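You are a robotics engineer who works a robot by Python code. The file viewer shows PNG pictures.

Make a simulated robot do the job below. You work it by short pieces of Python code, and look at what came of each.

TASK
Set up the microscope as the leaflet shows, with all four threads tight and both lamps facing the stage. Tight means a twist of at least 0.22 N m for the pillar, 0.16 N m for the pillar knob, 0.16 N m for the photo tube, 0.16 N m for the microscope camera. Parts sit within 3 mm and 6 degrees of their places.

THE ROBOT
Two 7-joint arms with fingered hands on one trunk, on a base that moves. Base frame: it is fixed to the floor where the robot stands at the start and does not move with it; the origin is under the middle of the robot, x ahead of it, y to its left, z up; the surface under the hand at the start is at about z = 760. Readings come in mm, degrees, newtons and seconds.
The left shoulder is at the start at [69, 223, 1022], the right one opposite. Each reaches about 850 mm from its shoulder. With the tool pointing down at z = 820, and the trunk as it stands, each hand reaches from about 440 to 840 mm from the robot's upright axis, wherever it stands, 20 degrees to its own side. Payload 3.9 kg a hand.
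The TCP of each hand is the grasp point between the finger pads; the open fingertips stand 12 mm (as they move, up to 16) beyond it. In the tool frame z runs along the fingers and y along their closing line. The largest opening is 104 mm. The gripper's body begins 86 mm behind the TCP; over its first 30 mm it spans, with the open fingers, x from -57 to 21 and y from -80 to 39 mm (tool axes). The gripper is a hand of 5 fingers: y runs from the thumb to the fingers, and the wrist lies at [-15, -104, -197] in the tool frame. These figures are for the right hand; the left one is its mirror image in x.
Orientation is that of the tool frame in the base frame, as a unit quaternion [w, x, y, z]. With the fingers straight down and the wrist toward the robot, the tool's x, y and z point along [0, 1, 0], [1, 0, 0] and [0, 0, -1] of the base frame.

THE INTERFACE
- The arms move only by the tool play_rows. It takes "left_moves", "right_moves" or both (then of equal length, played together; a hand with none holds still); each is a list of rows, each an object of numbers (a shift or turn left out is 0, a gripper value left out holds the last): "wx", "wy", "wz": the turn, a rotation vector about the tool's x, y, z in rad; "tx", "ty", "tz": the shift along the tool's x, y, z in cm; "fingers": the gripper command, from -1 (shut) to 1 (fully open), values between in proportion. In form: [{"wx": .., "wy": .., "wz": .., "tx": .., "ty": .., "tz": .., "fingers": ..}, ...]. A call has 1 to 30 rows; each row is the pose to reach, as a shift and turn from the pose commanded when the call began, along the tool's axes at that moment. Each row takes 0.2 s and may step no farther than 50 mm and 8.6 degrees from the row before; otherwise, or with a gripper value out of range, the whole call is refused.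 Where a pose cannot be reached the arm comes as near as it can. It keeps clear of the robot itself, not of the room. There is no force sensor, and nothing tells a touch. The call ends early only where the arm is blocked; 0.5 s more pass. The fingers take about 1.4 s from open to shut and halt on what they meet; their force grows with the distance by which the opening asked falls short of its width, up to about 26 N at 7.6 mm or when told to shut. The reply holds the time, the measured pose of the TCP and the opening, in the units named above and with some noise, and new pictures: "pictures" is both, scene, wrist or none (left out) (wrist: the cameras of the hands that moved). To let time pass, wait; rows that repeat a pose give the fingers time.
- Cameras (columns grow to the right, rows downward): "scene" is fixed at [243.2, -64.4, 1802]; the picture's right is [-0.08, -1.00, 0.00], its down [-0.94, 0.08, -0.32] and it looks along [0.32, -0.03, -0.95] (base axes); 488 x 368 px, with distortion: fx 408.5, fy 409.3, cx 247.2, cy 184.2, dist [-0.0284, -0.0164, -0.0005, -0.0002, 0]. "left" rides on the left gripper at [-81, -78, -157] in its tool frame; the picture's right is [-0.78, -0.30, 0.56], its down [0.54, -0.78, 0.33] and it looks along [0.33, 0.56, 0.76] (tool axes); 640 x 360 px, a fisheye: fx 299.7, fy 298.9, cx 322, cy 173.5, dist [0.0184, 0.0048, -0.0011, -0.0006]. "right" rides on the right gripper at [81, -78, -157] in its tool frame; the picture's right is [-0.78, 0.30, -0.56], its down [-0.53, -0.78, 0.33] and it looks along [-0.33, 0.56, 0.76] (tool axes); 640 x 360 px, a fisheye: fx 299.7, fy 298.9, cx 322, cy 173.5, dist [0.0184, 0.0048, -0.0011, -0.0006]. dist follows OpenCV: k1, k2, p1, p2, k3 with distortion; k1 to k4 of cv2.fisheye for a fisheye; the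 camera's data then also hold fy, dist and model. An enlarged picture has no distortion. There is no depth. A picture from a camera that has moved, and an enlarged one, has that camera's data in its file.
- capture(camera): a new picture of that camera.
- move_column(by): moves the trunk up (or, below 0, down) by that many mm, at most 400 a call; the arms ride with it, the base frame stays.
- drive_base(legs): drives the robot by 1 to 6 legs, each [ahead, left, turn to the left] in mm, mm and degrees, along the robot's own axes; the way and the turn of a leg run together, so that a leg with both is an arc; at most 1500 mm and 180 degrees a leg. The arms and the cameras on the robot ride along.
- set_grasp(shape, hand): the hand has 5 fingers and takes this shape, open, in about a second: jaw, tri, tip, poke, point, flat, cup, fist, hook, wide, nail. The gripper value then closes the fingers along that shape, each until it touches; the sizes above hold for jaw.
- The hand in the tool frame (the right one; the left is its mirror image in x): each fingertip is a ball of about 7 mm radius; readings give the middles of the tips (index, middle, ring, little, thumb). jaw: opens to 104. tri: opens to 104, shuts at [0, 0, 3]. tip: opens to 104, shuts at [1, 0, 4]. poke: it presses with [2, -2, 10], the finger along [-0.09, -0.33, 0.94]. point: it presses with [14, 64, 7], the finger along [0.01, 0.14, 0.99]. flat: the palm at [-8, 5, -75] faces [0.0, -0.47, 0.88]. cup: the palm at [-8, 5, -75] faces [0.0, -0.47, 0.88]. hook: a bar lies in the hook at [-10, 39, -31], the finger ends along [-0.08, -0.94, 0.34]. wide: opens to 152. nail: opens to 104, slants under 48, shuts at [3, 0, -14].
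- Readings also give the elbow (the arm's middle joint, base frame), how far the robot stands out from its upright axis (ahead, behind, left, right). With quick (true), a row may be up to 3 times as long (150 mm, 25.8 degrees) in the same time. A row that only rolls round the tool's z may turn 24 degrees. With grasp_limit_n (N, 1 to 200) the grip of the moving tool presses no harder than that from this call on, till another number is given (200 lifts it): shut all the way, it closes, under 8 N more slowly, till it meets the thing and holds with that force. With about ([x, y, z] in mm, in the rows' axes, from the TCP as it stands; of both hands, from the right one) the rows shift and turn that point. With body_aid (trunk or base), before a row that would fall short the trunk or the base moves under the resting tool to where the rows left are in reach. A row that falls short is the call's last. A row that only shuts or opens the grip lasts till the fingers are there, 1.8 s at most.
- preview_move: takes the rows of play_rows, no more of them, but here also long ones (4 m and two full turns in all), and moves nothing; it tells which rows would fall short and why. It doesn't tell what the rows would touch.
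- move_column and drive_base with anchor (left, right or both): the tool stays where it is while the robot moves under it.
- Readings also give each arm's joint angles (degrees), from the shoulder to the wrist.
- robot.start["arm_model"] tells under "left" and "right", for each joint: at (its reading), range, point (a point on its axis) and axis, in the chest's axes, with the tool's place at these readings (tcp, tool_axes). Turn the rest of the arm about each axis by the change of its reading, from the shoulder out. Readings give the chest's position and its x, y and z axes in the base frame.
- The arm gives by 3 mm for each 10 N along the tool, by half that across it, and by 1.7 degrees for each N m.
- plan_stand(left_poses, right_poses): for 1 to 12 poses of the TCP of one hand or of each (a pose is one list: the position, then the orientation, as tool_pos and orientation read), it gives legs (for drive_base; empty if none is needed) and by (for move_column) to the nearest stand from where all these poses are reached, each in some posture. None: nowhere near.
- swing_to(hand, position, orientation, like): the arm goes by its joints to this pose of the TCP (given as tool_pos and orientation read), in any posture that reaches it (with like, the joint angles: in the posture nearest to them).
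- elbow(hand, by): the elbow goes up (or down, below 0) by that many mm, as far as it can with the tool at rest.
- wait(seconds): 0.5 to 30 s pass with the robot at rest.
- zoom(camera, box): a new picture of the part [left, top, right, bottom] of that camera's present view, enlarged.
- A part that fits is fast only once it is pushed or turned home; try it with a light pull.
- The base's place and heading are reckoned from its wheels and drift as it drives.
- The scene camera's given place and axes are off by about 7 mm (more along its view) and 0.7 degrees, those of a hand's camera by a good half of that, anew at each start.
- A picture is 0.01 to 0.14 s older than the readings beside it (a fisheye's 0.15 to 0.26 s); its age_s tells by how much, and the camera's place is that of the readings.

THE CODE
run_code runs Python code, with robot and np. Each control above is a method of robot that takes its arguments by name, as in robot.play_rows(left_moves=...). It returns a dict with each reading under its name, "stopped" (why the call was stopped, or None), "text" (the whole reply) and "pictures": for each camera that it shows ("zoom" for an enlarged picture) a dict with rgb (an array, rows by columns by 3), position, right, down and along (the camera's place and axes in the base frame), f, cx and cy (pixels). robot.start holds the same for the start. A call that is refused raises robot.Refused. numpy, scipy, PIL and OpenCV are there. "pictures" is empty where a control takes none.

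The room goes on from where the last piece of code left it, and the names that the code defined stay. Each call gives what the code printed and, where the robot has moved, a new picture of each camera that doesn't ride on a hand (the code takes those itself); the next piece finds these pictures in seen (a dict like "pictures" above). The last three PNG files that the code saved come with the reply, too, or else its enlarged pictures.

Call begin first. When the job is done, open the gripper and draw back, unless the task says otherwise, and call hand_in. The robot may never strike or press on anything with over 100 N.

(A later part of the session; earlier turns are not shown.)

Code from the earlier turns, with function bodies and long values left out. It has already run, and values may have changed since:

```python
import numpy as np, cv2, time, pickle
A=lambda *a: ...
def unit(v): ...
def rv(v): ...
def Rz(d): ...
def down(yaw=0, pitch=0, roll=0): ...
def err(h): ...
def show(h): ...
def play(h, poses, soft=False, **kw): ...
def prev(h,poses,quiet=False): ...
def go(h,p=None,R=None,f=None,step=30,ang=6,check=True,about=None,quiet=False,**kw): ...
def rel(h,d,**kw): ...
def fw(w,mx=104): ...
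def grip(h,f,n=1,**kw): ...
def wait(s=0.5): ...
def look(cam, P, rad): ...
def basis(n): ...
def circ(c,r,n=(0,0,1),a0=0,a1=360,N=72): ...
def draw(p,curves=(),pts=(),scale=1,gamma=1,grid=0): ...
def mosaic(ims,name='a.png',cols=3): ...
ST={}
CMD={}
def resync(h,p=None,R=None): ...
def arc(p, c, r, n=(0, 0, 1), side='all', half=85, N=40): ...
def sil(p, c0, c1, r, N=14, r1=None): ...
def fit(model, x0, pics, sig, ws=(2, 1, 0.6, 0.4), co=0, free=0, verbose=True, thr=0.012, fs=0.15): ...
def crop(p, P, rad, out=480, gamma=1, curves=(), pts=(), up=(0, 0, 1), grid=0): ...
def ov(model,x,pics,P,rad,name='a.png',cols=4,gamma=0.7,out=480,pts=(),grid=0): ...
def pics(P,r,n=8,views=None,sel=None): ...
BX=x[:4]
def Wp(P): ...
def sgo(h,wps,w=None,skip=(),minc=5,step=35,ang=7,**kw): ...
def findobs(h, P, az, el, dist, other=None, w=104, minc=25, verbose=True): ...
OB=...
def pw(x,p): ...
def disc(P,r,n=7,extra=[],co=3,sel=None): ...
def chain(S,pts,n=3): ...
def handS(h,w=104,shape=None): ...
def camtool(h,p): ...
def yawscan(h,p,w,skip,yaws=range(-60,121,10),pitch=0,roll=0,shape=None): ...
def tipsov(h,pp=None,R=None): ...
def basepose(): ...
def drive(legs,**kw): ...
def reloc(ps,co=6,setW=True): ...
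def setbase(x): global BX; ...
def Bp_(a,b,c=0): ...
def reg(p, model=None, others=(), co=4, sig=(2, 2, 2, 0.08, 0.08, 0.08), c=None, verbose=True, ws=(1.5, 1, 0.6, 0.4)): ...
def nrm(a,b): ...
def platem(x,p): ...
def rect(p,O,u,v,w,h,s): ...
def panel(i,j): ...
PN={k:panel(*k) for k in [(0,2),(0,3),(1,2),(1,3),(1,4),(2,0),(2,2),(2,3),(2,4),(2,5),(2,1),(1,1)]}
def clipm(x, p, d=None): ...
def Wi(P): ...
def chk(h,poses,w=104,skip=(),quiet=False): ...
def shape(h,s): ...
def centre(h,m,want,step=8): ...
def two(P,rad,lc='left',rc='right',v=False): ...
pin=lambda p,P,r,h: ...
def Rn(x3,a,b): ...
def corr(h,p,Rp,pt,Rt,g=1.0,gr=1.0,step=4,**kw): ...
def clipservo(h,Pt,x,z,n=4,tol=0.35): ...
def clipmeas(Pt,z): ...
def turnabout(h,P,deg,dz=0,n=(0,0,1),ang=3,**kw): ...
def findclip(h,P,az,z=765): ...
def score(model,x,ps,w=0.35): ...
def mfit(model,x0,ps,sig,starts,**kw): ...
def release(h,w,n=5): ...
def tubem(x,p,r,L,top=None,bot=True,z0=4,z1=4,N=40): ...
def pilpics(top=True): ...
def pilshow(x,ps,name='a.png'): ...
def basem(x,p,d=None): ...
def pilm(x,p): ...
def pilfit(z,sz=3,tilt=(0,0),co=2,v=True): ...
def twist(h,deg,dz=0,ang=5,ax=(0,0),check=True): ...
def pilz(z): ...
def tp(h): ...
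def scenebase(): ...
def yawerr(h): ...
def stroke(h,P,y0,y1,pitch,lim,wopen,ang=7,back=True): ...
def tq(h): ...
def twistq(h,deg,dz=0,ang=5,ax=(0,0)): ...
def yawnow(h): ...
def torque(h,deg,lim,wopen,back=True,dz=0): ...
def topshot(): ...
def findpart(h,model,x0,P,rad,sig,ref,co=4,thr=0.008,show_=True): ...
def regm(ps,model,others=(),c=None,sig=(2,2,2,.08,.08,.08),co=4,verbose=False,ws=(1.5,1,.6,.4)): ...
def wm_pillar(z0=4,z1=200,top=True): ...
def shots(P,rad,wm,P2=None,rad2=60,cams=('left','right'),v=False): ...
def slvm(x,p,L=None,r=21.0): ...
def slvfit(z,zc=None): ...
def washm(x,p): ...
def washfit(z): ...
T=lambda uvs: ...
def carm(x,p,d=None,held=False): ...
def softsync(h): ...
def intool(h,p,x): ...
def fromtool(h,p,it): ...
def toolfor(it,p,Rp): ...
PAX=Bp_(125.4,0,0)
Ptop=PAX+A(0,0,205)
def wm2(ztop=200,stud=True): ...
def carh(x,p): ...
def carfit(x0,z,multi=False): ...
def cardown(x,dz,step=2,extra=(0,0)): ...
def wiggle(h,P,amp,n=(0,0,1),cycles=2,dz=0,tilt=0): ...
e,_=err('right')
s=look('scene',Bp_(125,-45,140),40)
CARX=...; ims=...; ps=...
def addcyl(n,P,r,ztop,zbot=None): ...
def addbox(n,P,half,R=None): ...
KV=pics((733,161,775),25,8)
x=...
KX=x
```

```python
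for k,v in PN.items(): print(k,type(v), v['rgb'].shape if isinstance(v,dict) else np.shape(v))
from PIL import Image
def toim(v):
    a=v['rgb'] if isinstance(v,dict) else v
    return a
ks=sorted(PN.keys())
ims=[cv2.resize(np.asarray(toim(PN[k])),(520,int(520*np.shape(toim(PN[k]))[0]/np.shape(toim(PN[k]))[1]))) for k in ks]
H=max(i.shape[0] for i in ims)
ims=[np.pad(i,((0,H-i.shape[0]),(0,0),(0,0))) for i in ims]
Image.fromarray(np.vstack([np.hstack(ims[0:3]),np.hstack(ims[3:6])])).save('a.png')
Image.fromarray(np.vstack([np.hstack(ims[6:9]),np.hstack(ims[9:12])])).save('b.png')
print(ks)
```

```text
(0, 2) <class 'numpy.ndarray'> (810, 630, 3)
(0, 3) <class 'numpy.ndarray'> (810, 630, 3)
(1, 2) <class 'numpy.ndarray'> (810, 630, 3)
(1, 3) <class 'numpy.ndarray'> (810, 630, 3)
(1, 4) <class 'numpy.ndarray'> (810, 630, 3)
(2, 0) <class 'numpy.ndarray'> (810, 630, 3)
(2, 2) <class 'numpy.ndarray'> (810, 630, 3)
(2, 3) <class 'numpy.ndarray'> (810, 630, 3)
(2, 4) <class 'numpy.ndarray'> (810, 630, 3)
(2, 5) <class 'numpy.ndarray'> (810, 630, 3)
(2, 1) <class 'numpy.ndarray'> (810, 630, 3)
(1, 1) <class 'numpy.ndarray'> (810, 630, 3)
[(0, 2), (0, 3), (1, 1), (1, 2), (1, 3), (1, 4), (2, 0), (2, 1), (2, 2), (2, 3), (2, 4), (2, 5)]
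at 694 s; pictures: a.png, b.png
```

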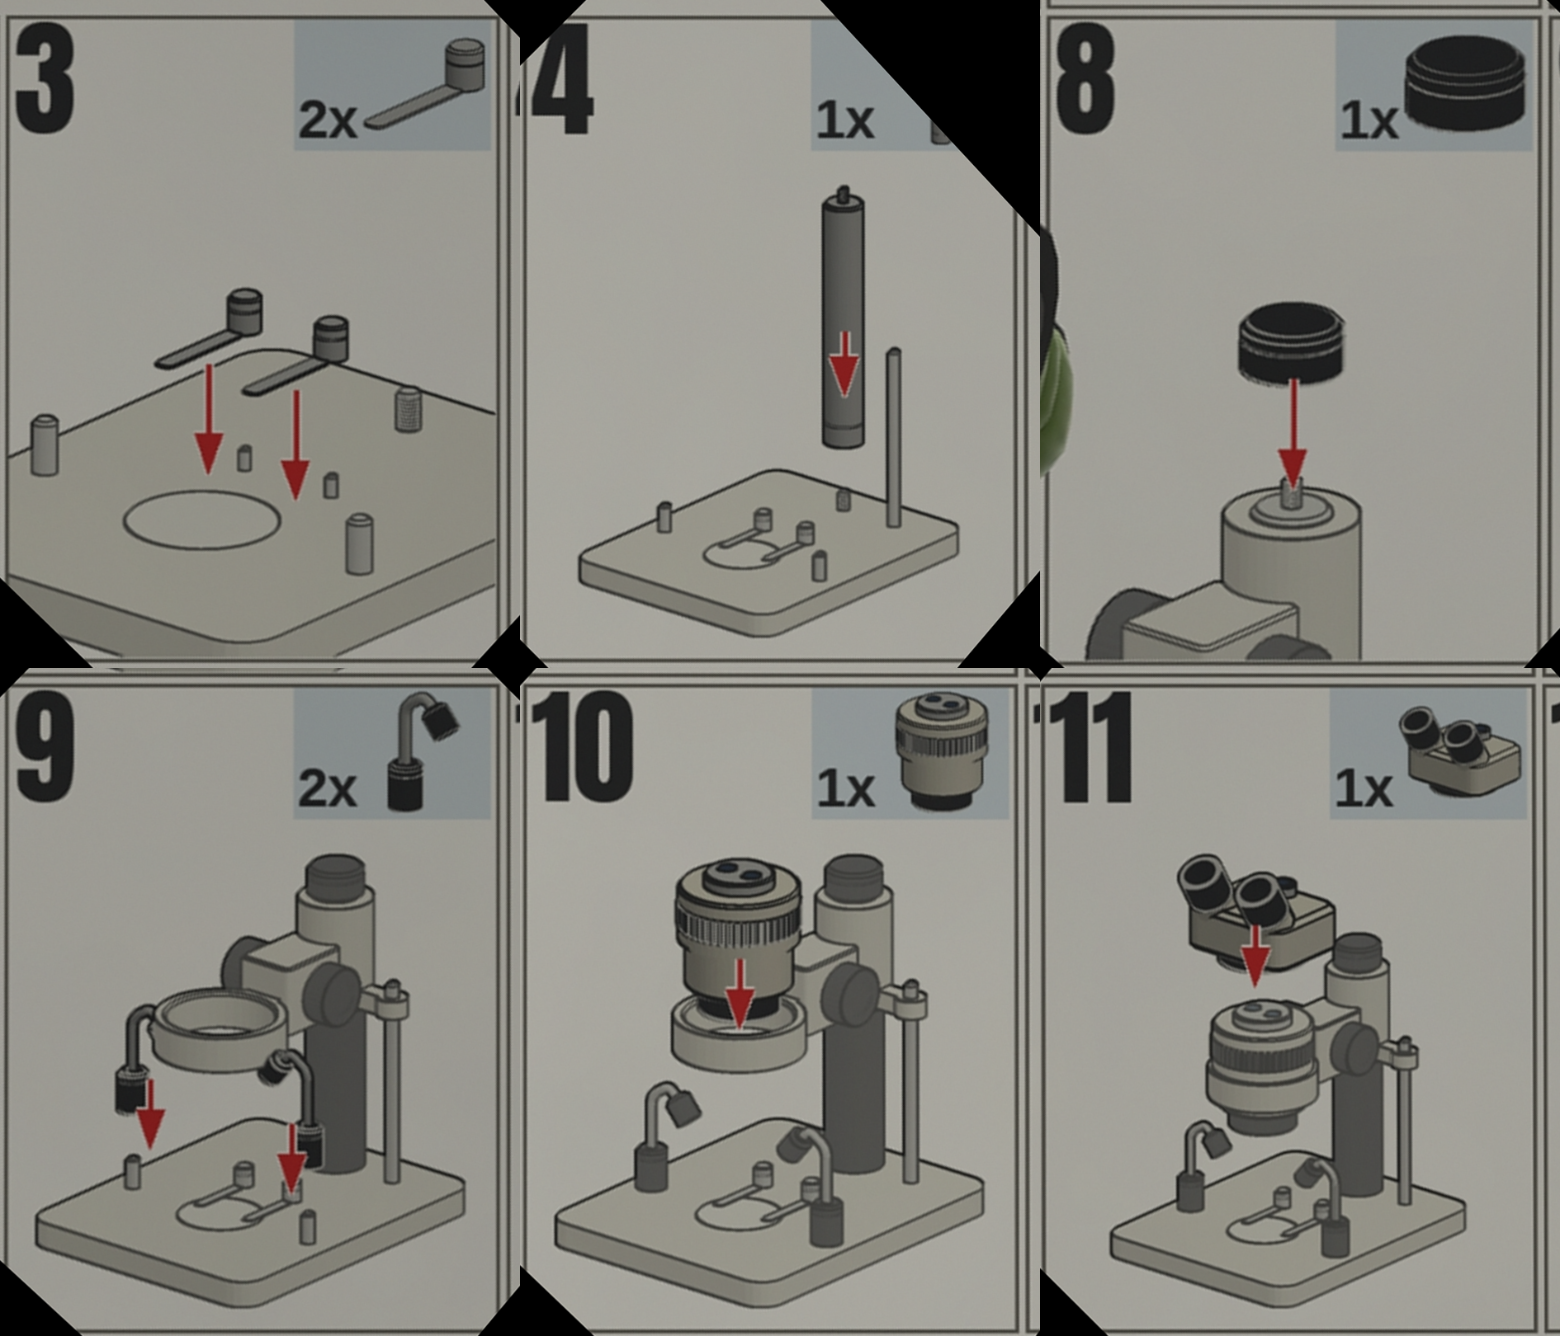

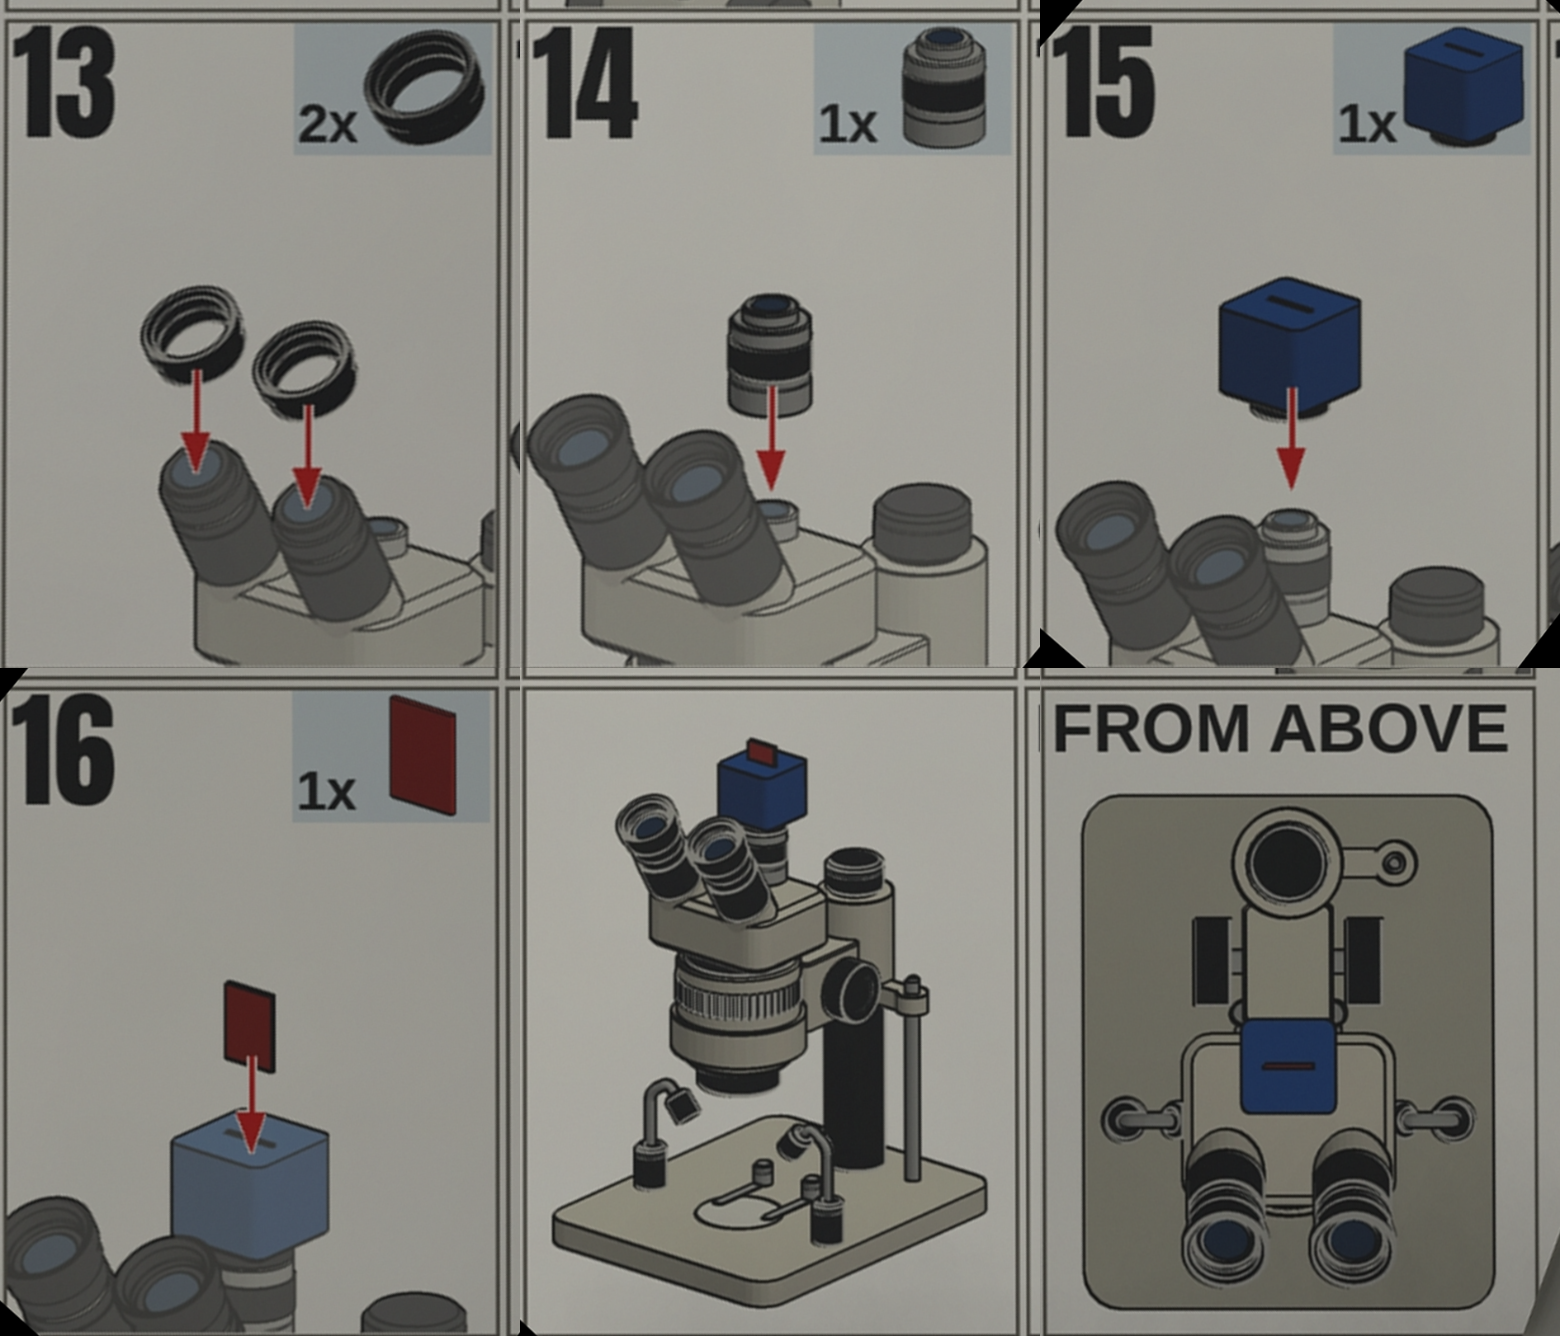

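```python
show('right'); show('left'); print(ST['r']['robot x, y, heading'], ST['r']['chest position'], ST['r']['stands out'])
c,C=CMD['right']
go('right',c+A(0,0,40),C)
sgo('right',[(A(720,-360,1085),down(0))],w=64)
resync('right',A(700,-360,1085),down(0))
```

```text
right pos [ 830.  -360.2 1023.7] err [ 0.1 -1.7 -0.1] rot [ 0.09  0.4  -0.09] w 64.2 J [96.9, 28.4, -88.6, 62.3, 64.3, -79.3, 49.9]
left pos [ 636.6  -20.5 1012.1] err [ 0.2 -0.6  1.1] rot [-0.26  0.16 -0.42] w 23.7 J [43.1, 54.0, -40.8, 121.1, 72.2, -38.3, -11.5]
[171.5, -128.2, 0.9] [150.4, -128.9, 1179.6] [730.0, 370.0, 560.0, 428.0]
right pos [ 826.2 -359.2 1062. ] err [-3.7 -0.7 -1.8] rot [ 0.02  0.5  -0.09] w 64.2 J [99.9, 27.5, -86.8, 60.5, 65.4, -82.8, 47.5]
clearance (56.7, 'pillar', 0, 0, 4) other arm 262
right pos [ 718.3 -360.3 1085.5] err [-1.7 -0.3  0.5] rot [-0.57  0.24  0.  ] w 64.2 J [98.5, 50.7, -79.8, 100.1, 68.3, -80.7, 50.0]
right pos [ 700.3 -360.2 1085.3] err [ 0.3 -0.2  0.3] rot [ 0.16 -0.16 -0.16] w 64.2 J [96.4, 52.8, -76.8, 104.6, 67.6, -82.4, 51.8]
at 697 s; pictures: scene
```

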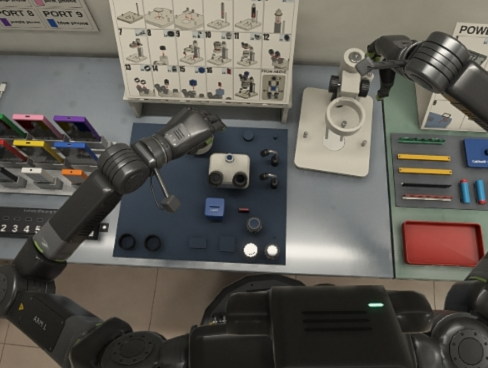

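```python
sgo('left',[(A(620,20,1060),CMD['left'][1]),(A(620,300,1060),down(-70,20))],w=24)
print(ST['r']['stands out'])
print(KX)
```

```text
clearance (122.9, 'phones', 40, 8, 10) other arm 274
left pos [ 619.1  297.4 1060.4] err [-0.9 -2.6  0.4] rot [-0.01  0.09 -0.25] w 23.7 J [53.0, 67.0, -24.4, 71.7, 121.4, -93.3, -66.3]
[600.0, 370.0, 637.0, 544.0]
[733.1773 164.215  764.9998   0.       0.      19.8443  19.1417]
at 700 s; pictures: scene
```

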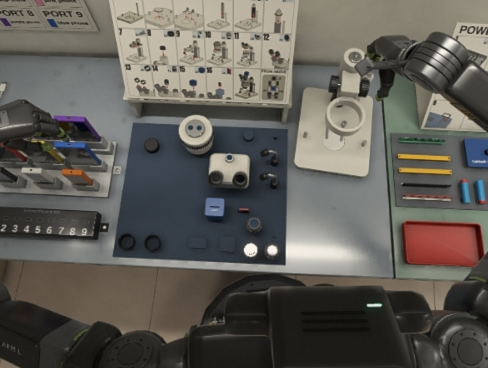

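```python
drive([[0,180,0]])
softsync('right'); softsync('left')
print(ST['W'])
K=Wp(KX[:3]); print(K)
yawscan('right',K+A(0,0,13.5),64,('knob','mat','table'),yaws=range(-20,91,10),shape='tri')
```

```text
robot [167.1, 45.4, 0.7] chest [148.7, 48.7, 1179.2] out [600.0, 370.0, 637.0, 544.0]
left pos [ 617.8  472.4 1059.6] err [ 0.7  0.4 -0.4] rot [-0.14  0.16 -0.18] w 23.7 J [52.8, 67.0, -24.3, 71.6, 121.6, -93.2, -66.3]
right pos [ 698.8 -184.2 1084.6] err [ 4.   4.  -0.4] rot [ 0.16 -0.16  0.04] w 64.2 J [96.4, 52.9, -76.8, 104.7, 67.6, -82.4, 51.8]
(array([[ 1.    , -0.0053,  0.    ],
       [ 0.0053,  1.    ,  0.    ],
       [ 0.    ,  0.    ,  1.    ]]), array([-1.5753, -0.767 ,  0.    ]))
[730.7256 167.3132 764.9998]
[(-20, -0.5, 'phones'), (-10, 2.6, 'phones'), (0, 12.1, 'phones'), (10, 23.7, 'ledge'), (20, 25.8, 'ledge'), (30, 29.4, 'ledge'), (40, 26.8, 'ledge'), (50, 24.9, 'ledge'), (60, 22.5, 'zoom'), (70, 20.9, 'zoom'), (80, 19.7, 'zoom'), (90, 18.9, 'zoom')]
at 704 s; pictures: scene
```

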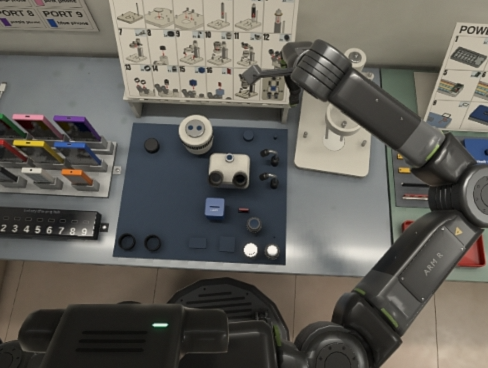

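```python
for y in (40,50,60):
    print(y); prev('right',[(A(680,0,1040),down(y)),(K+A(-20,0,130),down(y)),(K+A(0,0,70),down(y)),(K+A(0,0,13.5),down(y))])
    chk('right',[(A(680,0,1040),down(y)),(K+A(-20,0,130),down(y)),(K+A(0,0,70),down(y))],w=64,skip=('knob',))
```

```text
40
clearance (32.7, 'ledge', 36, 2, 3) other arm 240
50
clearance (31.3, 'ledge', 36, 2, 3) other arm 261
60
clearance (31.2, 'ledge', 36, 2, 3) other arm 270
at 704 s; pictures: scene
```

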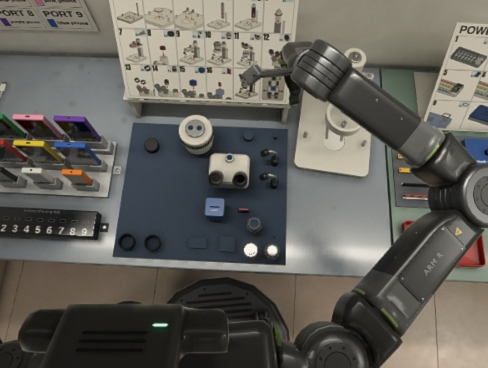

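```python
Y=50
sgo('right',[(A(680,0,1040),down(Y)),(K+A(-30,-10,150),down(Y))],w=64)
resync('right',K+A(-30,-10,150),down(Y))
sgo('right',[(K+A(0,0,60),down(Y))],w=64,skip=('knob',))
def knobm(x,p): 
    n=nrm(x[3],x[4]); c=A(x[:3])
    return sil(p,c+n*2,c+n*12,KX[5],8)+[arc(p,c,KX[5]-0.2,n,'near',75,24),arc(p,c+n*KX[6],KX[5]-2,n,'far',70,24)]
x,m=findpart('right',knobm,np.r_[K,0,0],K+A(0,0,10),45,[6,6,0.3,0.01,0.01],(0,0,10))
print(x)
```

```text
clearance (65.4, 'phones', 4, 13, 14) other arm 271
right pos [699.3 157.8 913.7] err [-1.4  0.5 -1.3] rot [ 0.11 -0.04 -0.13] w 64.2 J [80.7, 9.7, -85.4, 77.4, 65.4, -55.0, 22.0]
right pos [700.9 157.2 914.7] err [ 0.2 -0.1 -0.3] rot [ 0.11 -0.04 -0.13] w 64.2 J [80.7, 9.7, -85.3, 77.2, 65.4, -54.9, 21.8]
clearance (30.2, 'ledge', 36, 2, 3) other arm 268
right pos [729.2 167.5 824.3] err [-1.5  0.2 -0.7] rot [-0.14  0.29  0.01] w 64.2 J [72.4, 2.8, -86.4, 59.6, 65.0, -45.7, 11.2]
fit [731.88 166.12 765.03   0.    -0.  ] med [0.14] n [60] 
in tool [-2.3 -0.1 48.7] tips [[8.6, 39.8, 3.8], [-9.4, 39.5, 3.0], [1.0, -40.0, 3.3]]
[731.885  166.1229 765.0299   0.      -0.    ]
at 710 s; pictures: scene, a.png
```

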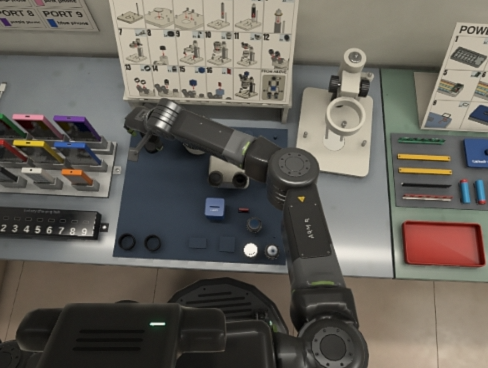

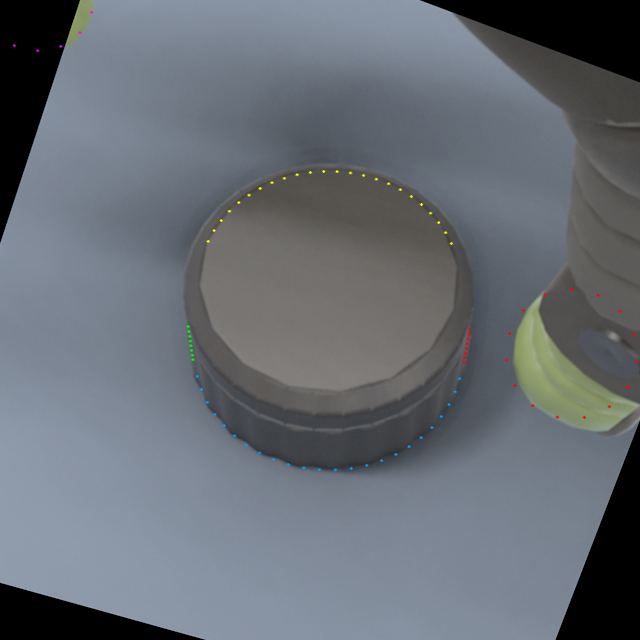

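```python
centre('right',m,A(0,0.8,22))
x,m=findpart('right',knobm,x,x[:3]+A(0,0,10),45,[6,6,0.3,0.01,0.01],(0,0,10),show_=False)
centre('right',m,A(0,0.8,4.3),step=5)
x,m=findpart('right',knobm,x,x[:3]+A(0,0,10),45,[3,3,0.3,0.01,0.01],(0,0,10))
```

```text
right pos [732.2 164.5 797.5] err [ 0.3 -0.7 -0.8] rot [-0.11  0.04 -0.13] w 64.2 J [69.8, 1.8, -86.6, 55.9, 64.8, -43.1, 8.5]
fit [730.77 165.86 765.1    0.    -0.  ] med [0.14] n [58] 
in tool [ 0.8  0.2 22.3] tips [[8.6, 39.8, 3.8], [-9.4, 39.5, 3.0], [1.0, -40.0, 3.3]]
right pos [731.3 165.2 780.1] err [ 0.3  0.  -0.2] rot [-0.07  0.15 -0.13] w 64.2 J [68.1, 1.0, -86.7, 53.7, 64.5, -41.4, 7.2]
fit [731.18 164.79 765.09   0.    -0.  ] med [0.12] n [56] 
in tool [0.1 1.6 4.7] tips [[8.6, 39.8, 3.8], [-9.4, 39.5, 3.0], [1.0, -40.0, 3.3]]
at 713 s; pictures: scene, a.png
```

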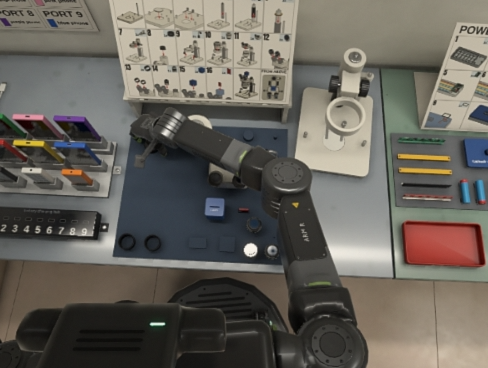

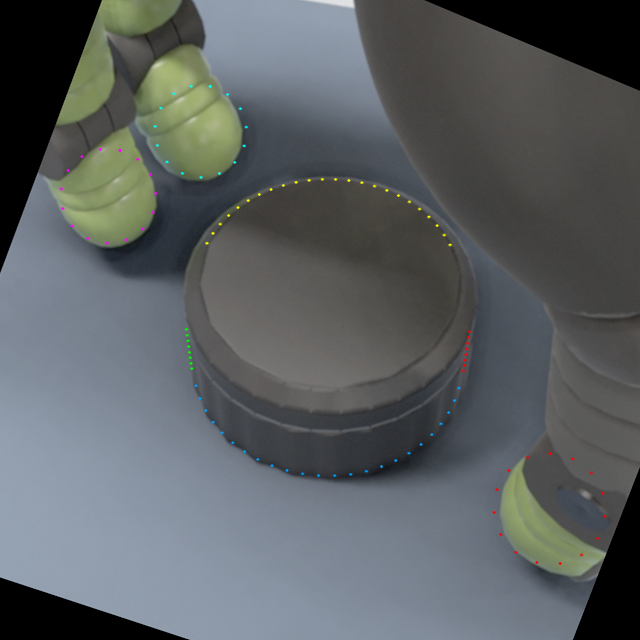

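```python
grip('right',fw(48),n=1,grasp_limit_n=10)
grip('right',-1,n=2,grasp_limit_n=10)
show('right')
rel('right',A(0,0,20),step=7)
del OB['knob']
x,m=findpart('right',knobm,x+A(0,0,20,0,0),x[:3]+A(0,0,30),45,[2,2,1,1,1],(0,0,10))
```

```text
right width 48.2 tips [[9.8, 30.9, 4.0], [-9.4, 30.8, 4.3], [-24.3, -7.0, -54.7], [-36.4, -8.2, -62.3], [-0.6, -32.6, 3.1]]
right width 33.4 tips [[8.9, 22.5, 4.3], [-8.4, 22.7, 3.8], [-24.2, -7.1, -61.5], [-35.0, -6.8, -67.6], [-0.6, -25.5, 2.5]]
right pos [731.4 165.1 780.1] err [ 0.4 -0.1 -0.2] rot [-0.11  0.04 -0.13] w 33.4 J [68.1, 1.0, -86.7, 53.7, 64.4, -41.4, 7.2]
right pos [730.5 165.6 800.7] err [-0.5  0.4  0.4] rot [-0.11  0.04 -0.13] w 33.4 J [69.8, 2.1, -86.0, 56.9, 63.9, -43.8, 9.3]
fit [730.84 165.49 785.33   0.03  -0.03] med [0.07] n [48] 
in tool [-0.6  0.6  5.2] tips [[8.9, 22.5, 4.3], [-8.4, 22.7, 3.8], [-0.6, -25.5, 2.5]]
at 718 s; pictures: scene, a.png
```

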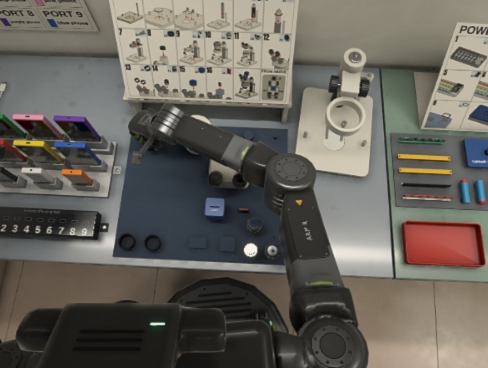

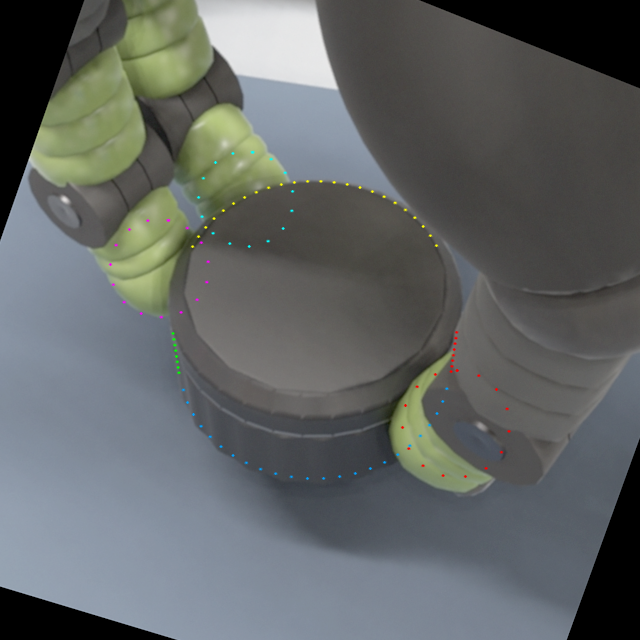

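```python
sgo('right',[(K+A(-5,0,80),down(Y)),(K+A(-40,-10,170),down(Y)),(A(680,0,1060),down(30)),(A(690,-180,1085),down(10))],w=36)
drive([[3,-180,0]])
softsync('right'); softsync('left')
```

```text
clearance (32.2, 'ledge', 37, 0, 17) other arm 265
right pos [ 687.7 -178.8 1086.8] err [-2.3  1.2  1.8] rot [0.16 0.01 0.07] w 33.5 J [95.8, 55.0, -74.4, 105.5, 72.7, -79.0, 41.1]
robot [169.3, -135.4, 0.3] chest [153.1, -134.2, 1176.1] out [583.0, 373.0, 637.0, 552.0]
left pos [ 623.3  290.1 1060.6] err [0.1 1.6 0.6] rot [-0.13  0.14  0.17] w 23.7 J [53.6, 67.1, -24.2, 71.8, 121.6, -93.6, -65.7]
right pos [ 693.1 -361.1 1086.1] err [2.5 3.3 1.1] rot [ 0.09 -0.07  0.38] w 33.5 J [95.8, 54.9, -74.4, 105.5, 72.7, -79.0, 41.1]
at 726 s; pictures: scene
```

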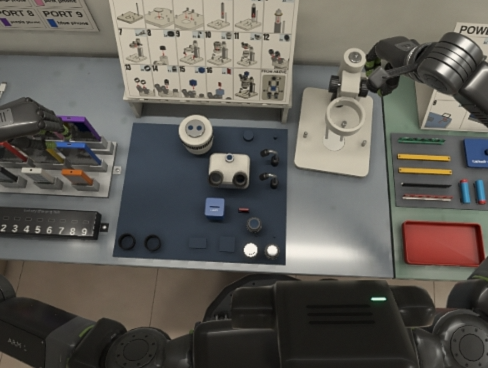

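```python
po,Ro=findobs('left',PAX+A(0,0,150),-52,14,480,w=24)
print(po)
sgo('left',[(A(620,100,1060),Ro),(po,Ro)],w=24)
wait(0.5)
a=look('left',Bp_(40,0),125)
xb=reloc([a]); print(xb,BX)
ov(lambda x,p:basem(x,p),xb,[a],Bp_(40,0),135,out=800)
```

```text
obs [699. -60. 960.] ((85.7, 'zoom', 40), 266, array([ 47.,  42., -47., 105.,  70., -38., -16.]), (50, -90)) 61
[698.7343 -60.4711 959.5131]
clearance (85.7, 'zoom', 40, 11, 12) other arm 267
left pos [696.8 -59.7 957.7] err [-1.9  0.8 -1.8] rot [-0.29  0.28 -0.06] w 23.7 J [44.9, 41.0, -44.2, 105.8, 70.1, -40.0, -17.3]
fit [ 705.75 -332.93  780.88  -13.32] med [0.13] n [190] 
[ 705.7452 -332.9251  780.8848  -13.3185] [ 704.5  -333.4   781.    -13.44]
at 731 s; pictures: scene, a.png
```

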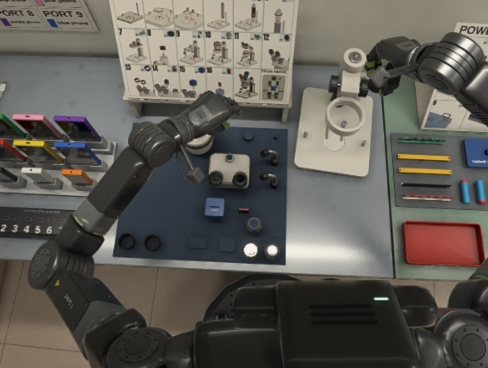

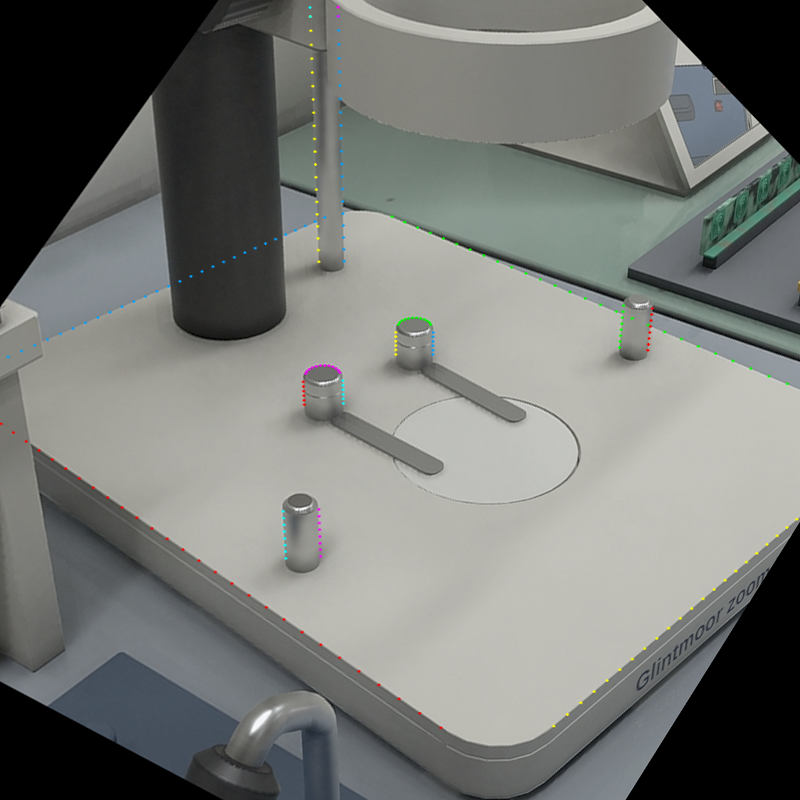

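```python
print(CARX)
CARL=(Rz(-BX[3])@(CARX[:3]-BX[:3]), CARX[3]-BX[3], Rz(-BX[3])@A(CARX[4],CARX[5],0))
def newbase(xb):
    global PAX,Ptop,CARX
    xb=A(xb).copy(); xb[2]=781; setbase(xb); PAX=Bp_(125.4,0,0); Ptop=PAX+A(0,0,205)
    t=Rz(BX[3])@CARL[2]; CARX=np.r_[BX[:3]+Rz(BX[3])@CARL[0],BX[3]+CARL[1],t[:2],CARX[6:]]
newbase(xb); print(PAX,Ptop,CARX)
T=Ptop+A(0,0,12+15+15)
sgo('right',[(A(780,-362,1075),down(50)),(T+A(0,0,15),down(50))],w=36)
resync('right',T,down(50))
def wm3(q):
    cs=basem(BX,q)+sil(q,PAX+A(0,0,4),PAX+A(0,0,112),20.9,30)
    return cs
L,Rr=shots(Ptop+A(0,0,18),45,wm3)
ov(lambda x,p:knobm(x,p)+sil(p,PAX+A(0,0,206),PAX+A(0,0,215),3.7,6)+[circ(PAX+A(0,0,205),14.2,N=30),circ(PAX+A(0,0,202),27,N=40)],np.r_[T-A(0,0,15),0,0],[L,Rr],Ptop+A(0,0,18),45,out=700)
```

```text
[ 826.4198 -362.6564  906.3269  -13.5731   -0.6107    0.0703]
[ 827.7725 -361.8128  781.    ] [ 827.7725 -361.8128  986.    ] [ 827.7267 -361.923   906.3269  -13.4517   -0.6109    0.069 ]
clearance (35.3, 'pillar', 10, 7, 8) other arm 263
right pos [ 828.  -362.4 1042.7] err [ 0.2 -0.6 -0.3] rot [ 0.11 -0.04  0.23] w 32.9 J [89.7, 32.6, -67.8, 50.5, 95.5, -73.6, -34.5]
right pos [ 827.8 -361.8 1028.6] err [0.  0.  0.6] rot [ 0.11 -0.04  0.23] w 33.0 J [88.2, 32.5, -67.6, 50.4, 95.2, -72.3, -35.2]
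at 735 s; pictures: scene, a.png
```

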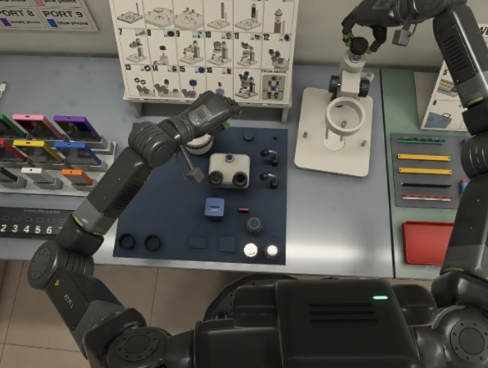

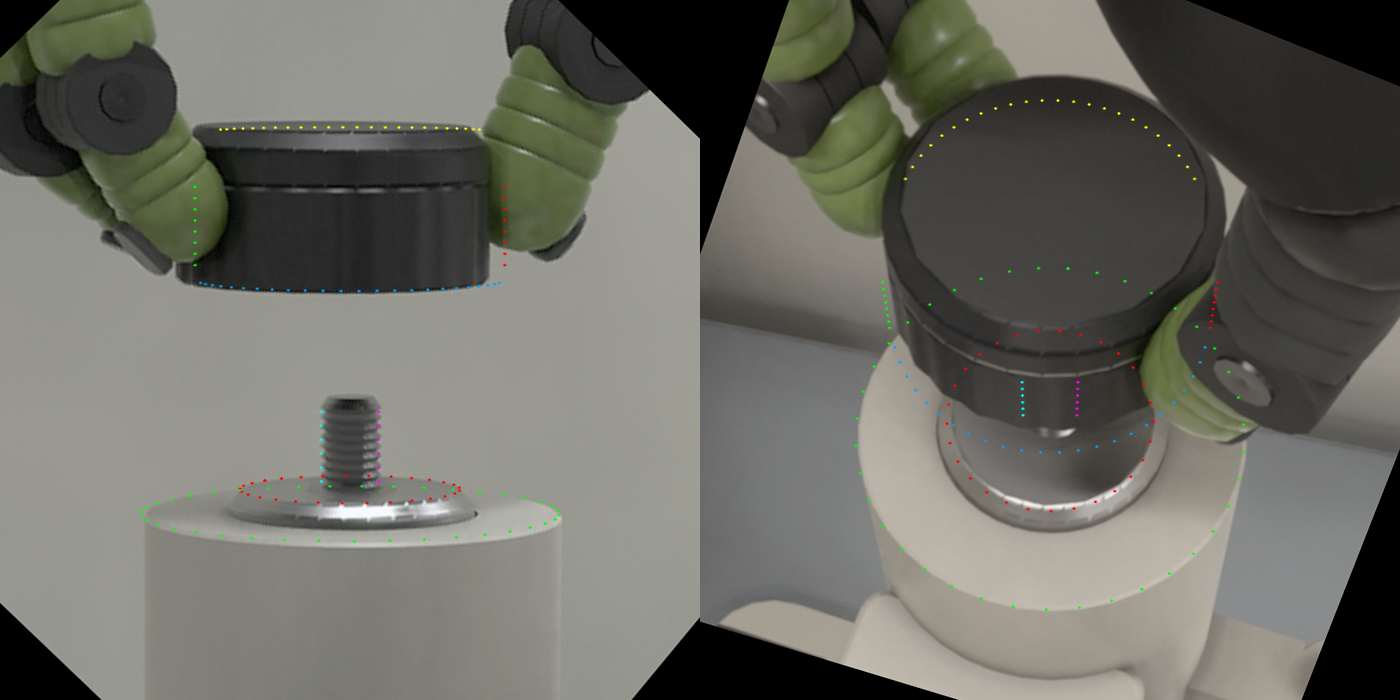

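```python
def ptopm(x,p):
    c=A(x[:3]); cs=[arc(p,c+A(0,0,-1.6),16,side='near',half=70,N=30)]
    if p['cam']=='left': cs+=sil(p,c+A(0,0,1),c+A(0,0,10),3.7,8)+sil(p,c+A(0,0,-40),c+A(0,0,-6),26.9,16)+[arc(p,c+A(0,0,12),2.8,side='far',half=50,N=6)]
    else: cs=[arc(p,c+A(0,0,-2.5),16,side='near',half=80,N=30),arc(p,c,14.3,side='near',half=80,N=30)]
    return cs
def knob2(x,p):
    n=nrm(x[3],x[4]); c=A(x[:3])
    if p['cam']=='left': return sil(p,c+n*1.2,c+n*6,20,6)+[arc(p,c,19.2,n,'near',75,24),arc(p,c+n*20,17.3,n,'far',60,24),arc(p,c+n*12.7,20,n,'near',40,14)]
    return [arc(p,c+n*20,17.3,n,'all',N=50),arc(p,c+n*17.3,20,n,'far',80,30),arc(p,c+n*12.7,20,n,'near',50,20)]
xp=fit(ptopm,Ptop,[L,Rr],[1.5,1.5,1.5],co=2)
xk=fit(knob2,np.r_[T-A(-1,-2,14.5),0,0],[L,Rr],[3,3,2,1,1],co=4)
print(xp-Ptop,xk[:3]-xp,xk[3:])
ov(lambda x,p:knob2(x,p)+ptopm(xp,p),xk,[L,Rr],Ptop+A(0,0,18),45,out=760,gamma=0.55)
```

```text
fit [ 828.17 -362.15  984.39] med [0.21, 0.13] n [61, 41] 
fit [ 831.33 -361.98 1012.75   -0.54    0.18] med [0.08, 0.06] n [64, 88] 
[ 0.3958 -0.3397 -1.6149] [ 3.1574  0.1678 28.3608] [-0.54    0.1819]
at 735 s; pictures: a.png
```

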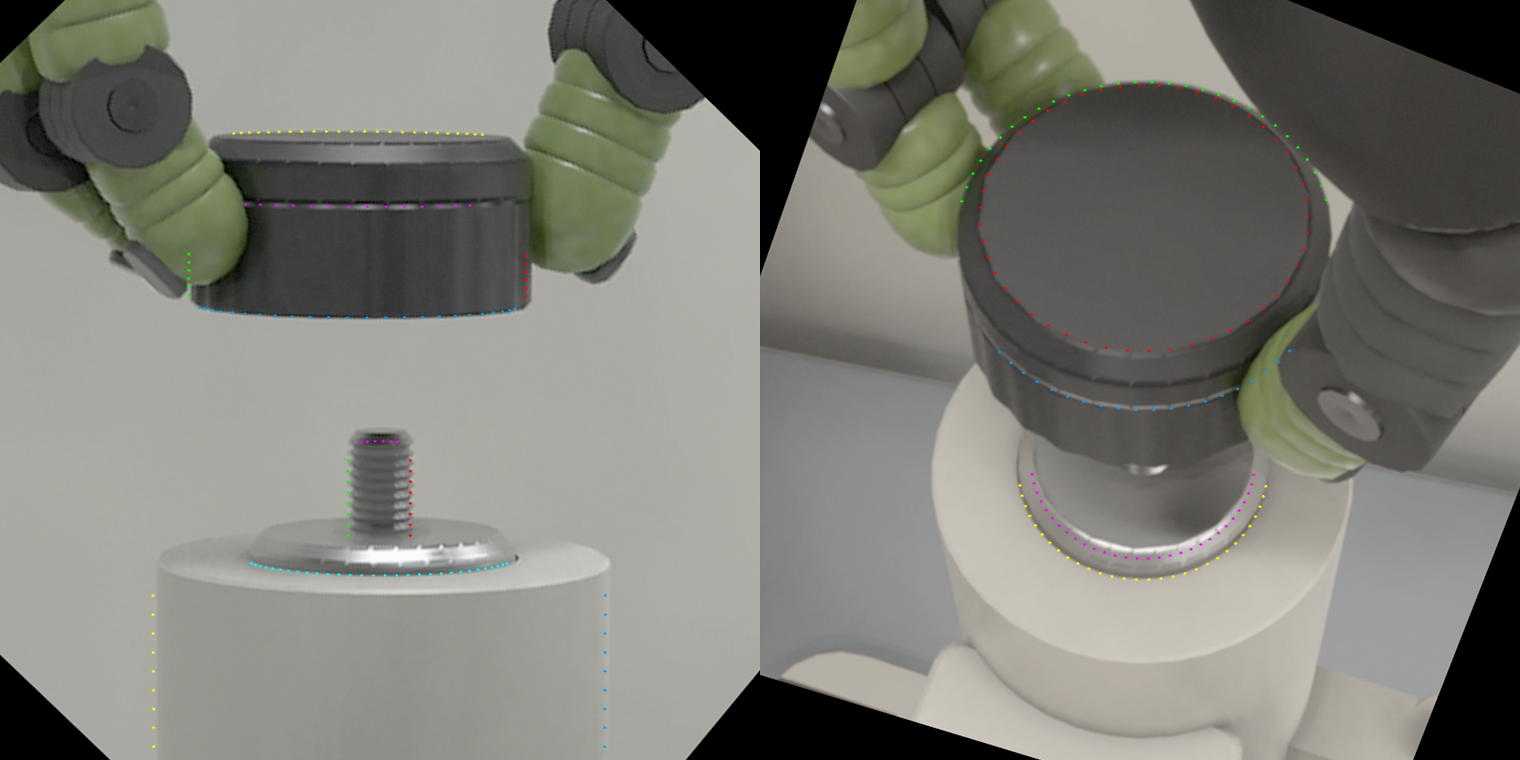

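```python
def ptopm(x,p):
    c=A(x[:3])
    if p['cam']=='left': return [arc(p,c+A(0,0,-3),16,side='near',half=70,N=30)]+sil(p,c+A(0,0,1),c+A(0,0,10),3.8,8)
    return [arc(p,c+A(0,0,-3),16,side='near',half=80,N=30),arc(p,c,13.9,side='near',half=80,N=30)]
xp=fit(ptopm,Ptop,[L,Rr],[1.5,1.5,1.5],co=2)
corr('right',xk[:3],Rn(0,xk[3],xk[4]),xp+A(0,0,15.5),np.eye(3),gr=0.6)
def mknob(z,show_=True):
    global xp,xk,L,Rr
    L,Rr=shots(Ptop+A(0,0,14),45,wm3)
    xp=fit(ptopm,Ptop,[L,Rr],[1.5,1.5,1.5],co=2)
    xk=fit(knob2,np.r_[xp+A(0,0,z),0,0],[L,Rr],[2,2,2,1,1],co=3)
    print('pillar',(xp-Ptop).round(2),'knob rel',(xk[:3]-xp).round(2),xk[3:].round(2))
    if show_: ov(lambda x,p:knob2(x,p)+ptopm(xp,p),xk,[L,Rr],Ptop+A(0,0,14),42,out=760,gamma=0.55)
mknob(15.5)
```

```text
fit [ 827.89 -362.07  985.77] med [0.1, 0.05] n [44, 60] 
right pos [ 825.6 -360.3 1015.8] err [ 1.2  1.6 -0.7] rot [ 0.19  0.18 -0.35] w 33.3 J [86.8, 33.3, -67.7, 52.3, 94.8, -71.4, -33.8]
fit [ 827.9  -361.59  985.81] med [0.08, 0.21] n [36, 40] 
fit [ 826.81 -360.51 1001.02   -0.12    0.13] med [0.05, 0.06] n [66, 87] 
pillar [ 0.13  0.22 -0.19] knob rel [-1.09  1.08 15.21] [-0.12  0.13]
at 736 s; pictures: scene, a.png
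```

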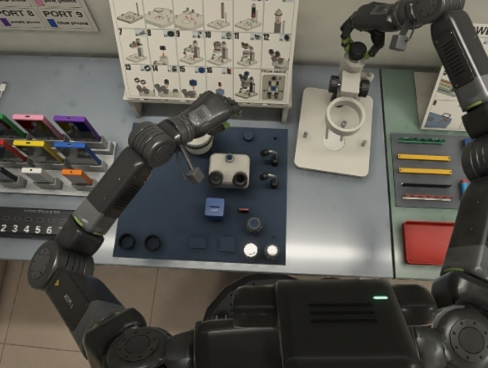

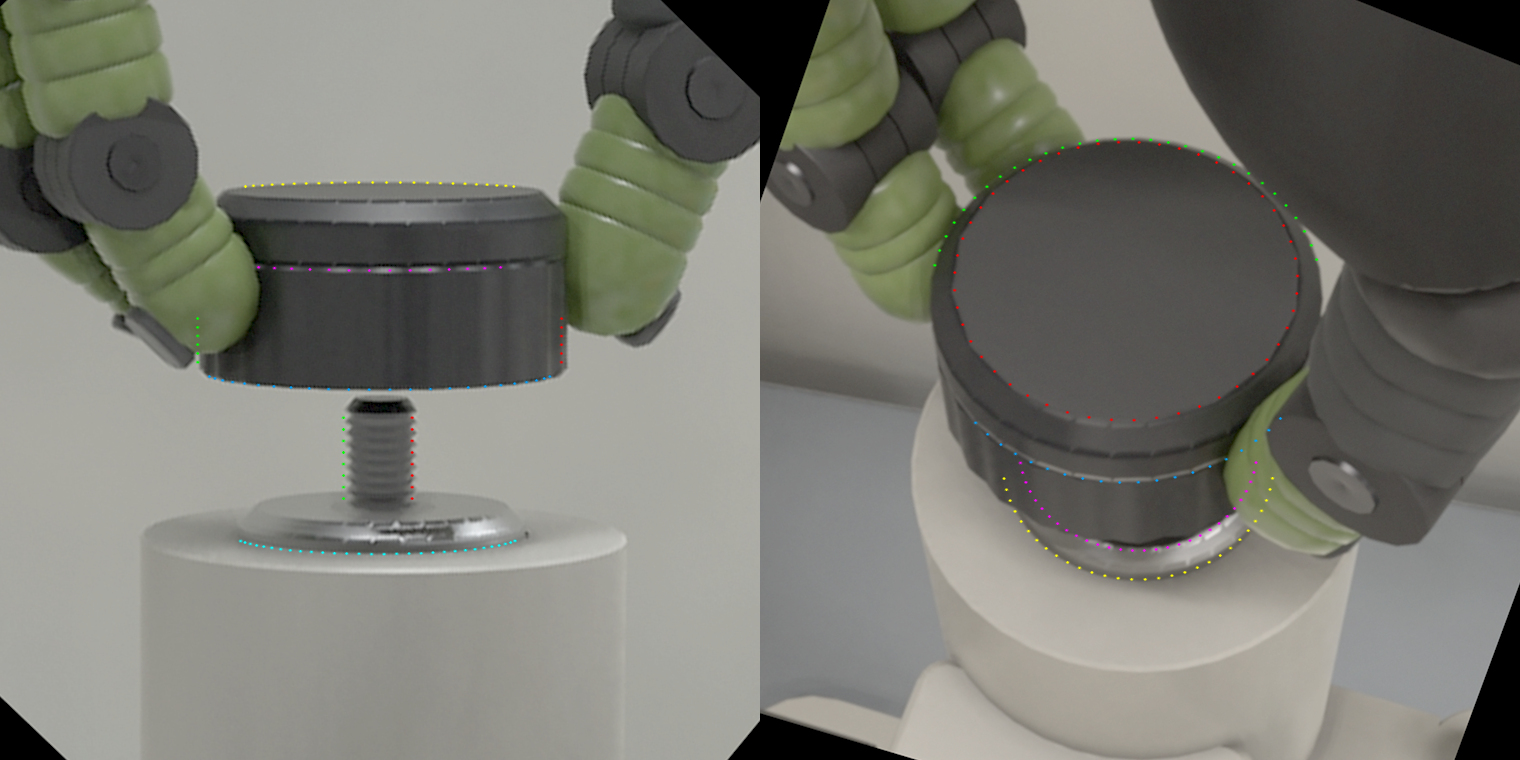

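```python
corr('right',xk[:3],np.eye(3),xp+A(0,0,13.5),np.eye(3))
mknob(13.5,False)
d=xk[:3]-xp
if np.hypot(*d[:2])<0.6:
    corr('right',xk[:3],np.eye(3),xp+A(0,0,8),np.eye(3),step=2)
    mknob(8)
```

```text
right pos [ 826.5 -361.3 1014.8] err [ 1.   1.7 -0. ] rot [ 0.19  0.18 -0.24] w 32.8 J [86.7, 33.1, -67.6, 51.6, 94.8, -71.4, -34.4]
fit [ 827.9  -361.82  985.76] med [0.09, 0.2] n [41, 39] 
fit [ 827.79 -361.42  999.      1.     -0.48] med [0.06, 0.06] n [69, 83] 
pillar [ 0.13 -0.01 -0.24] knob rel [-0.11  0.4  13.24] [ 1.   -0.48]
right pos [ 826.1 -362.  1008.6] err [ 0.5  1.4 -1. ] rot [ 0.09  0.21 -0.24] w 32.5 J [86.1, 33.2, -67.5, 51.8, 94.7, -70.9, -34.6]
fit [ 825.85 -359.9   986.18] med [0.06, 0.24] n [36, 29] 
fit [ 828.07 -362.01  994.01    1.28   -0.51] med [0.06, 0.08] n [69, 85] 
pillar [-1.93  1.92  0.18] knob rel [ 2.23 -2.11  7.83] [ 1.28 -0.51]
at 740 s; pictures: scene, a.png
```

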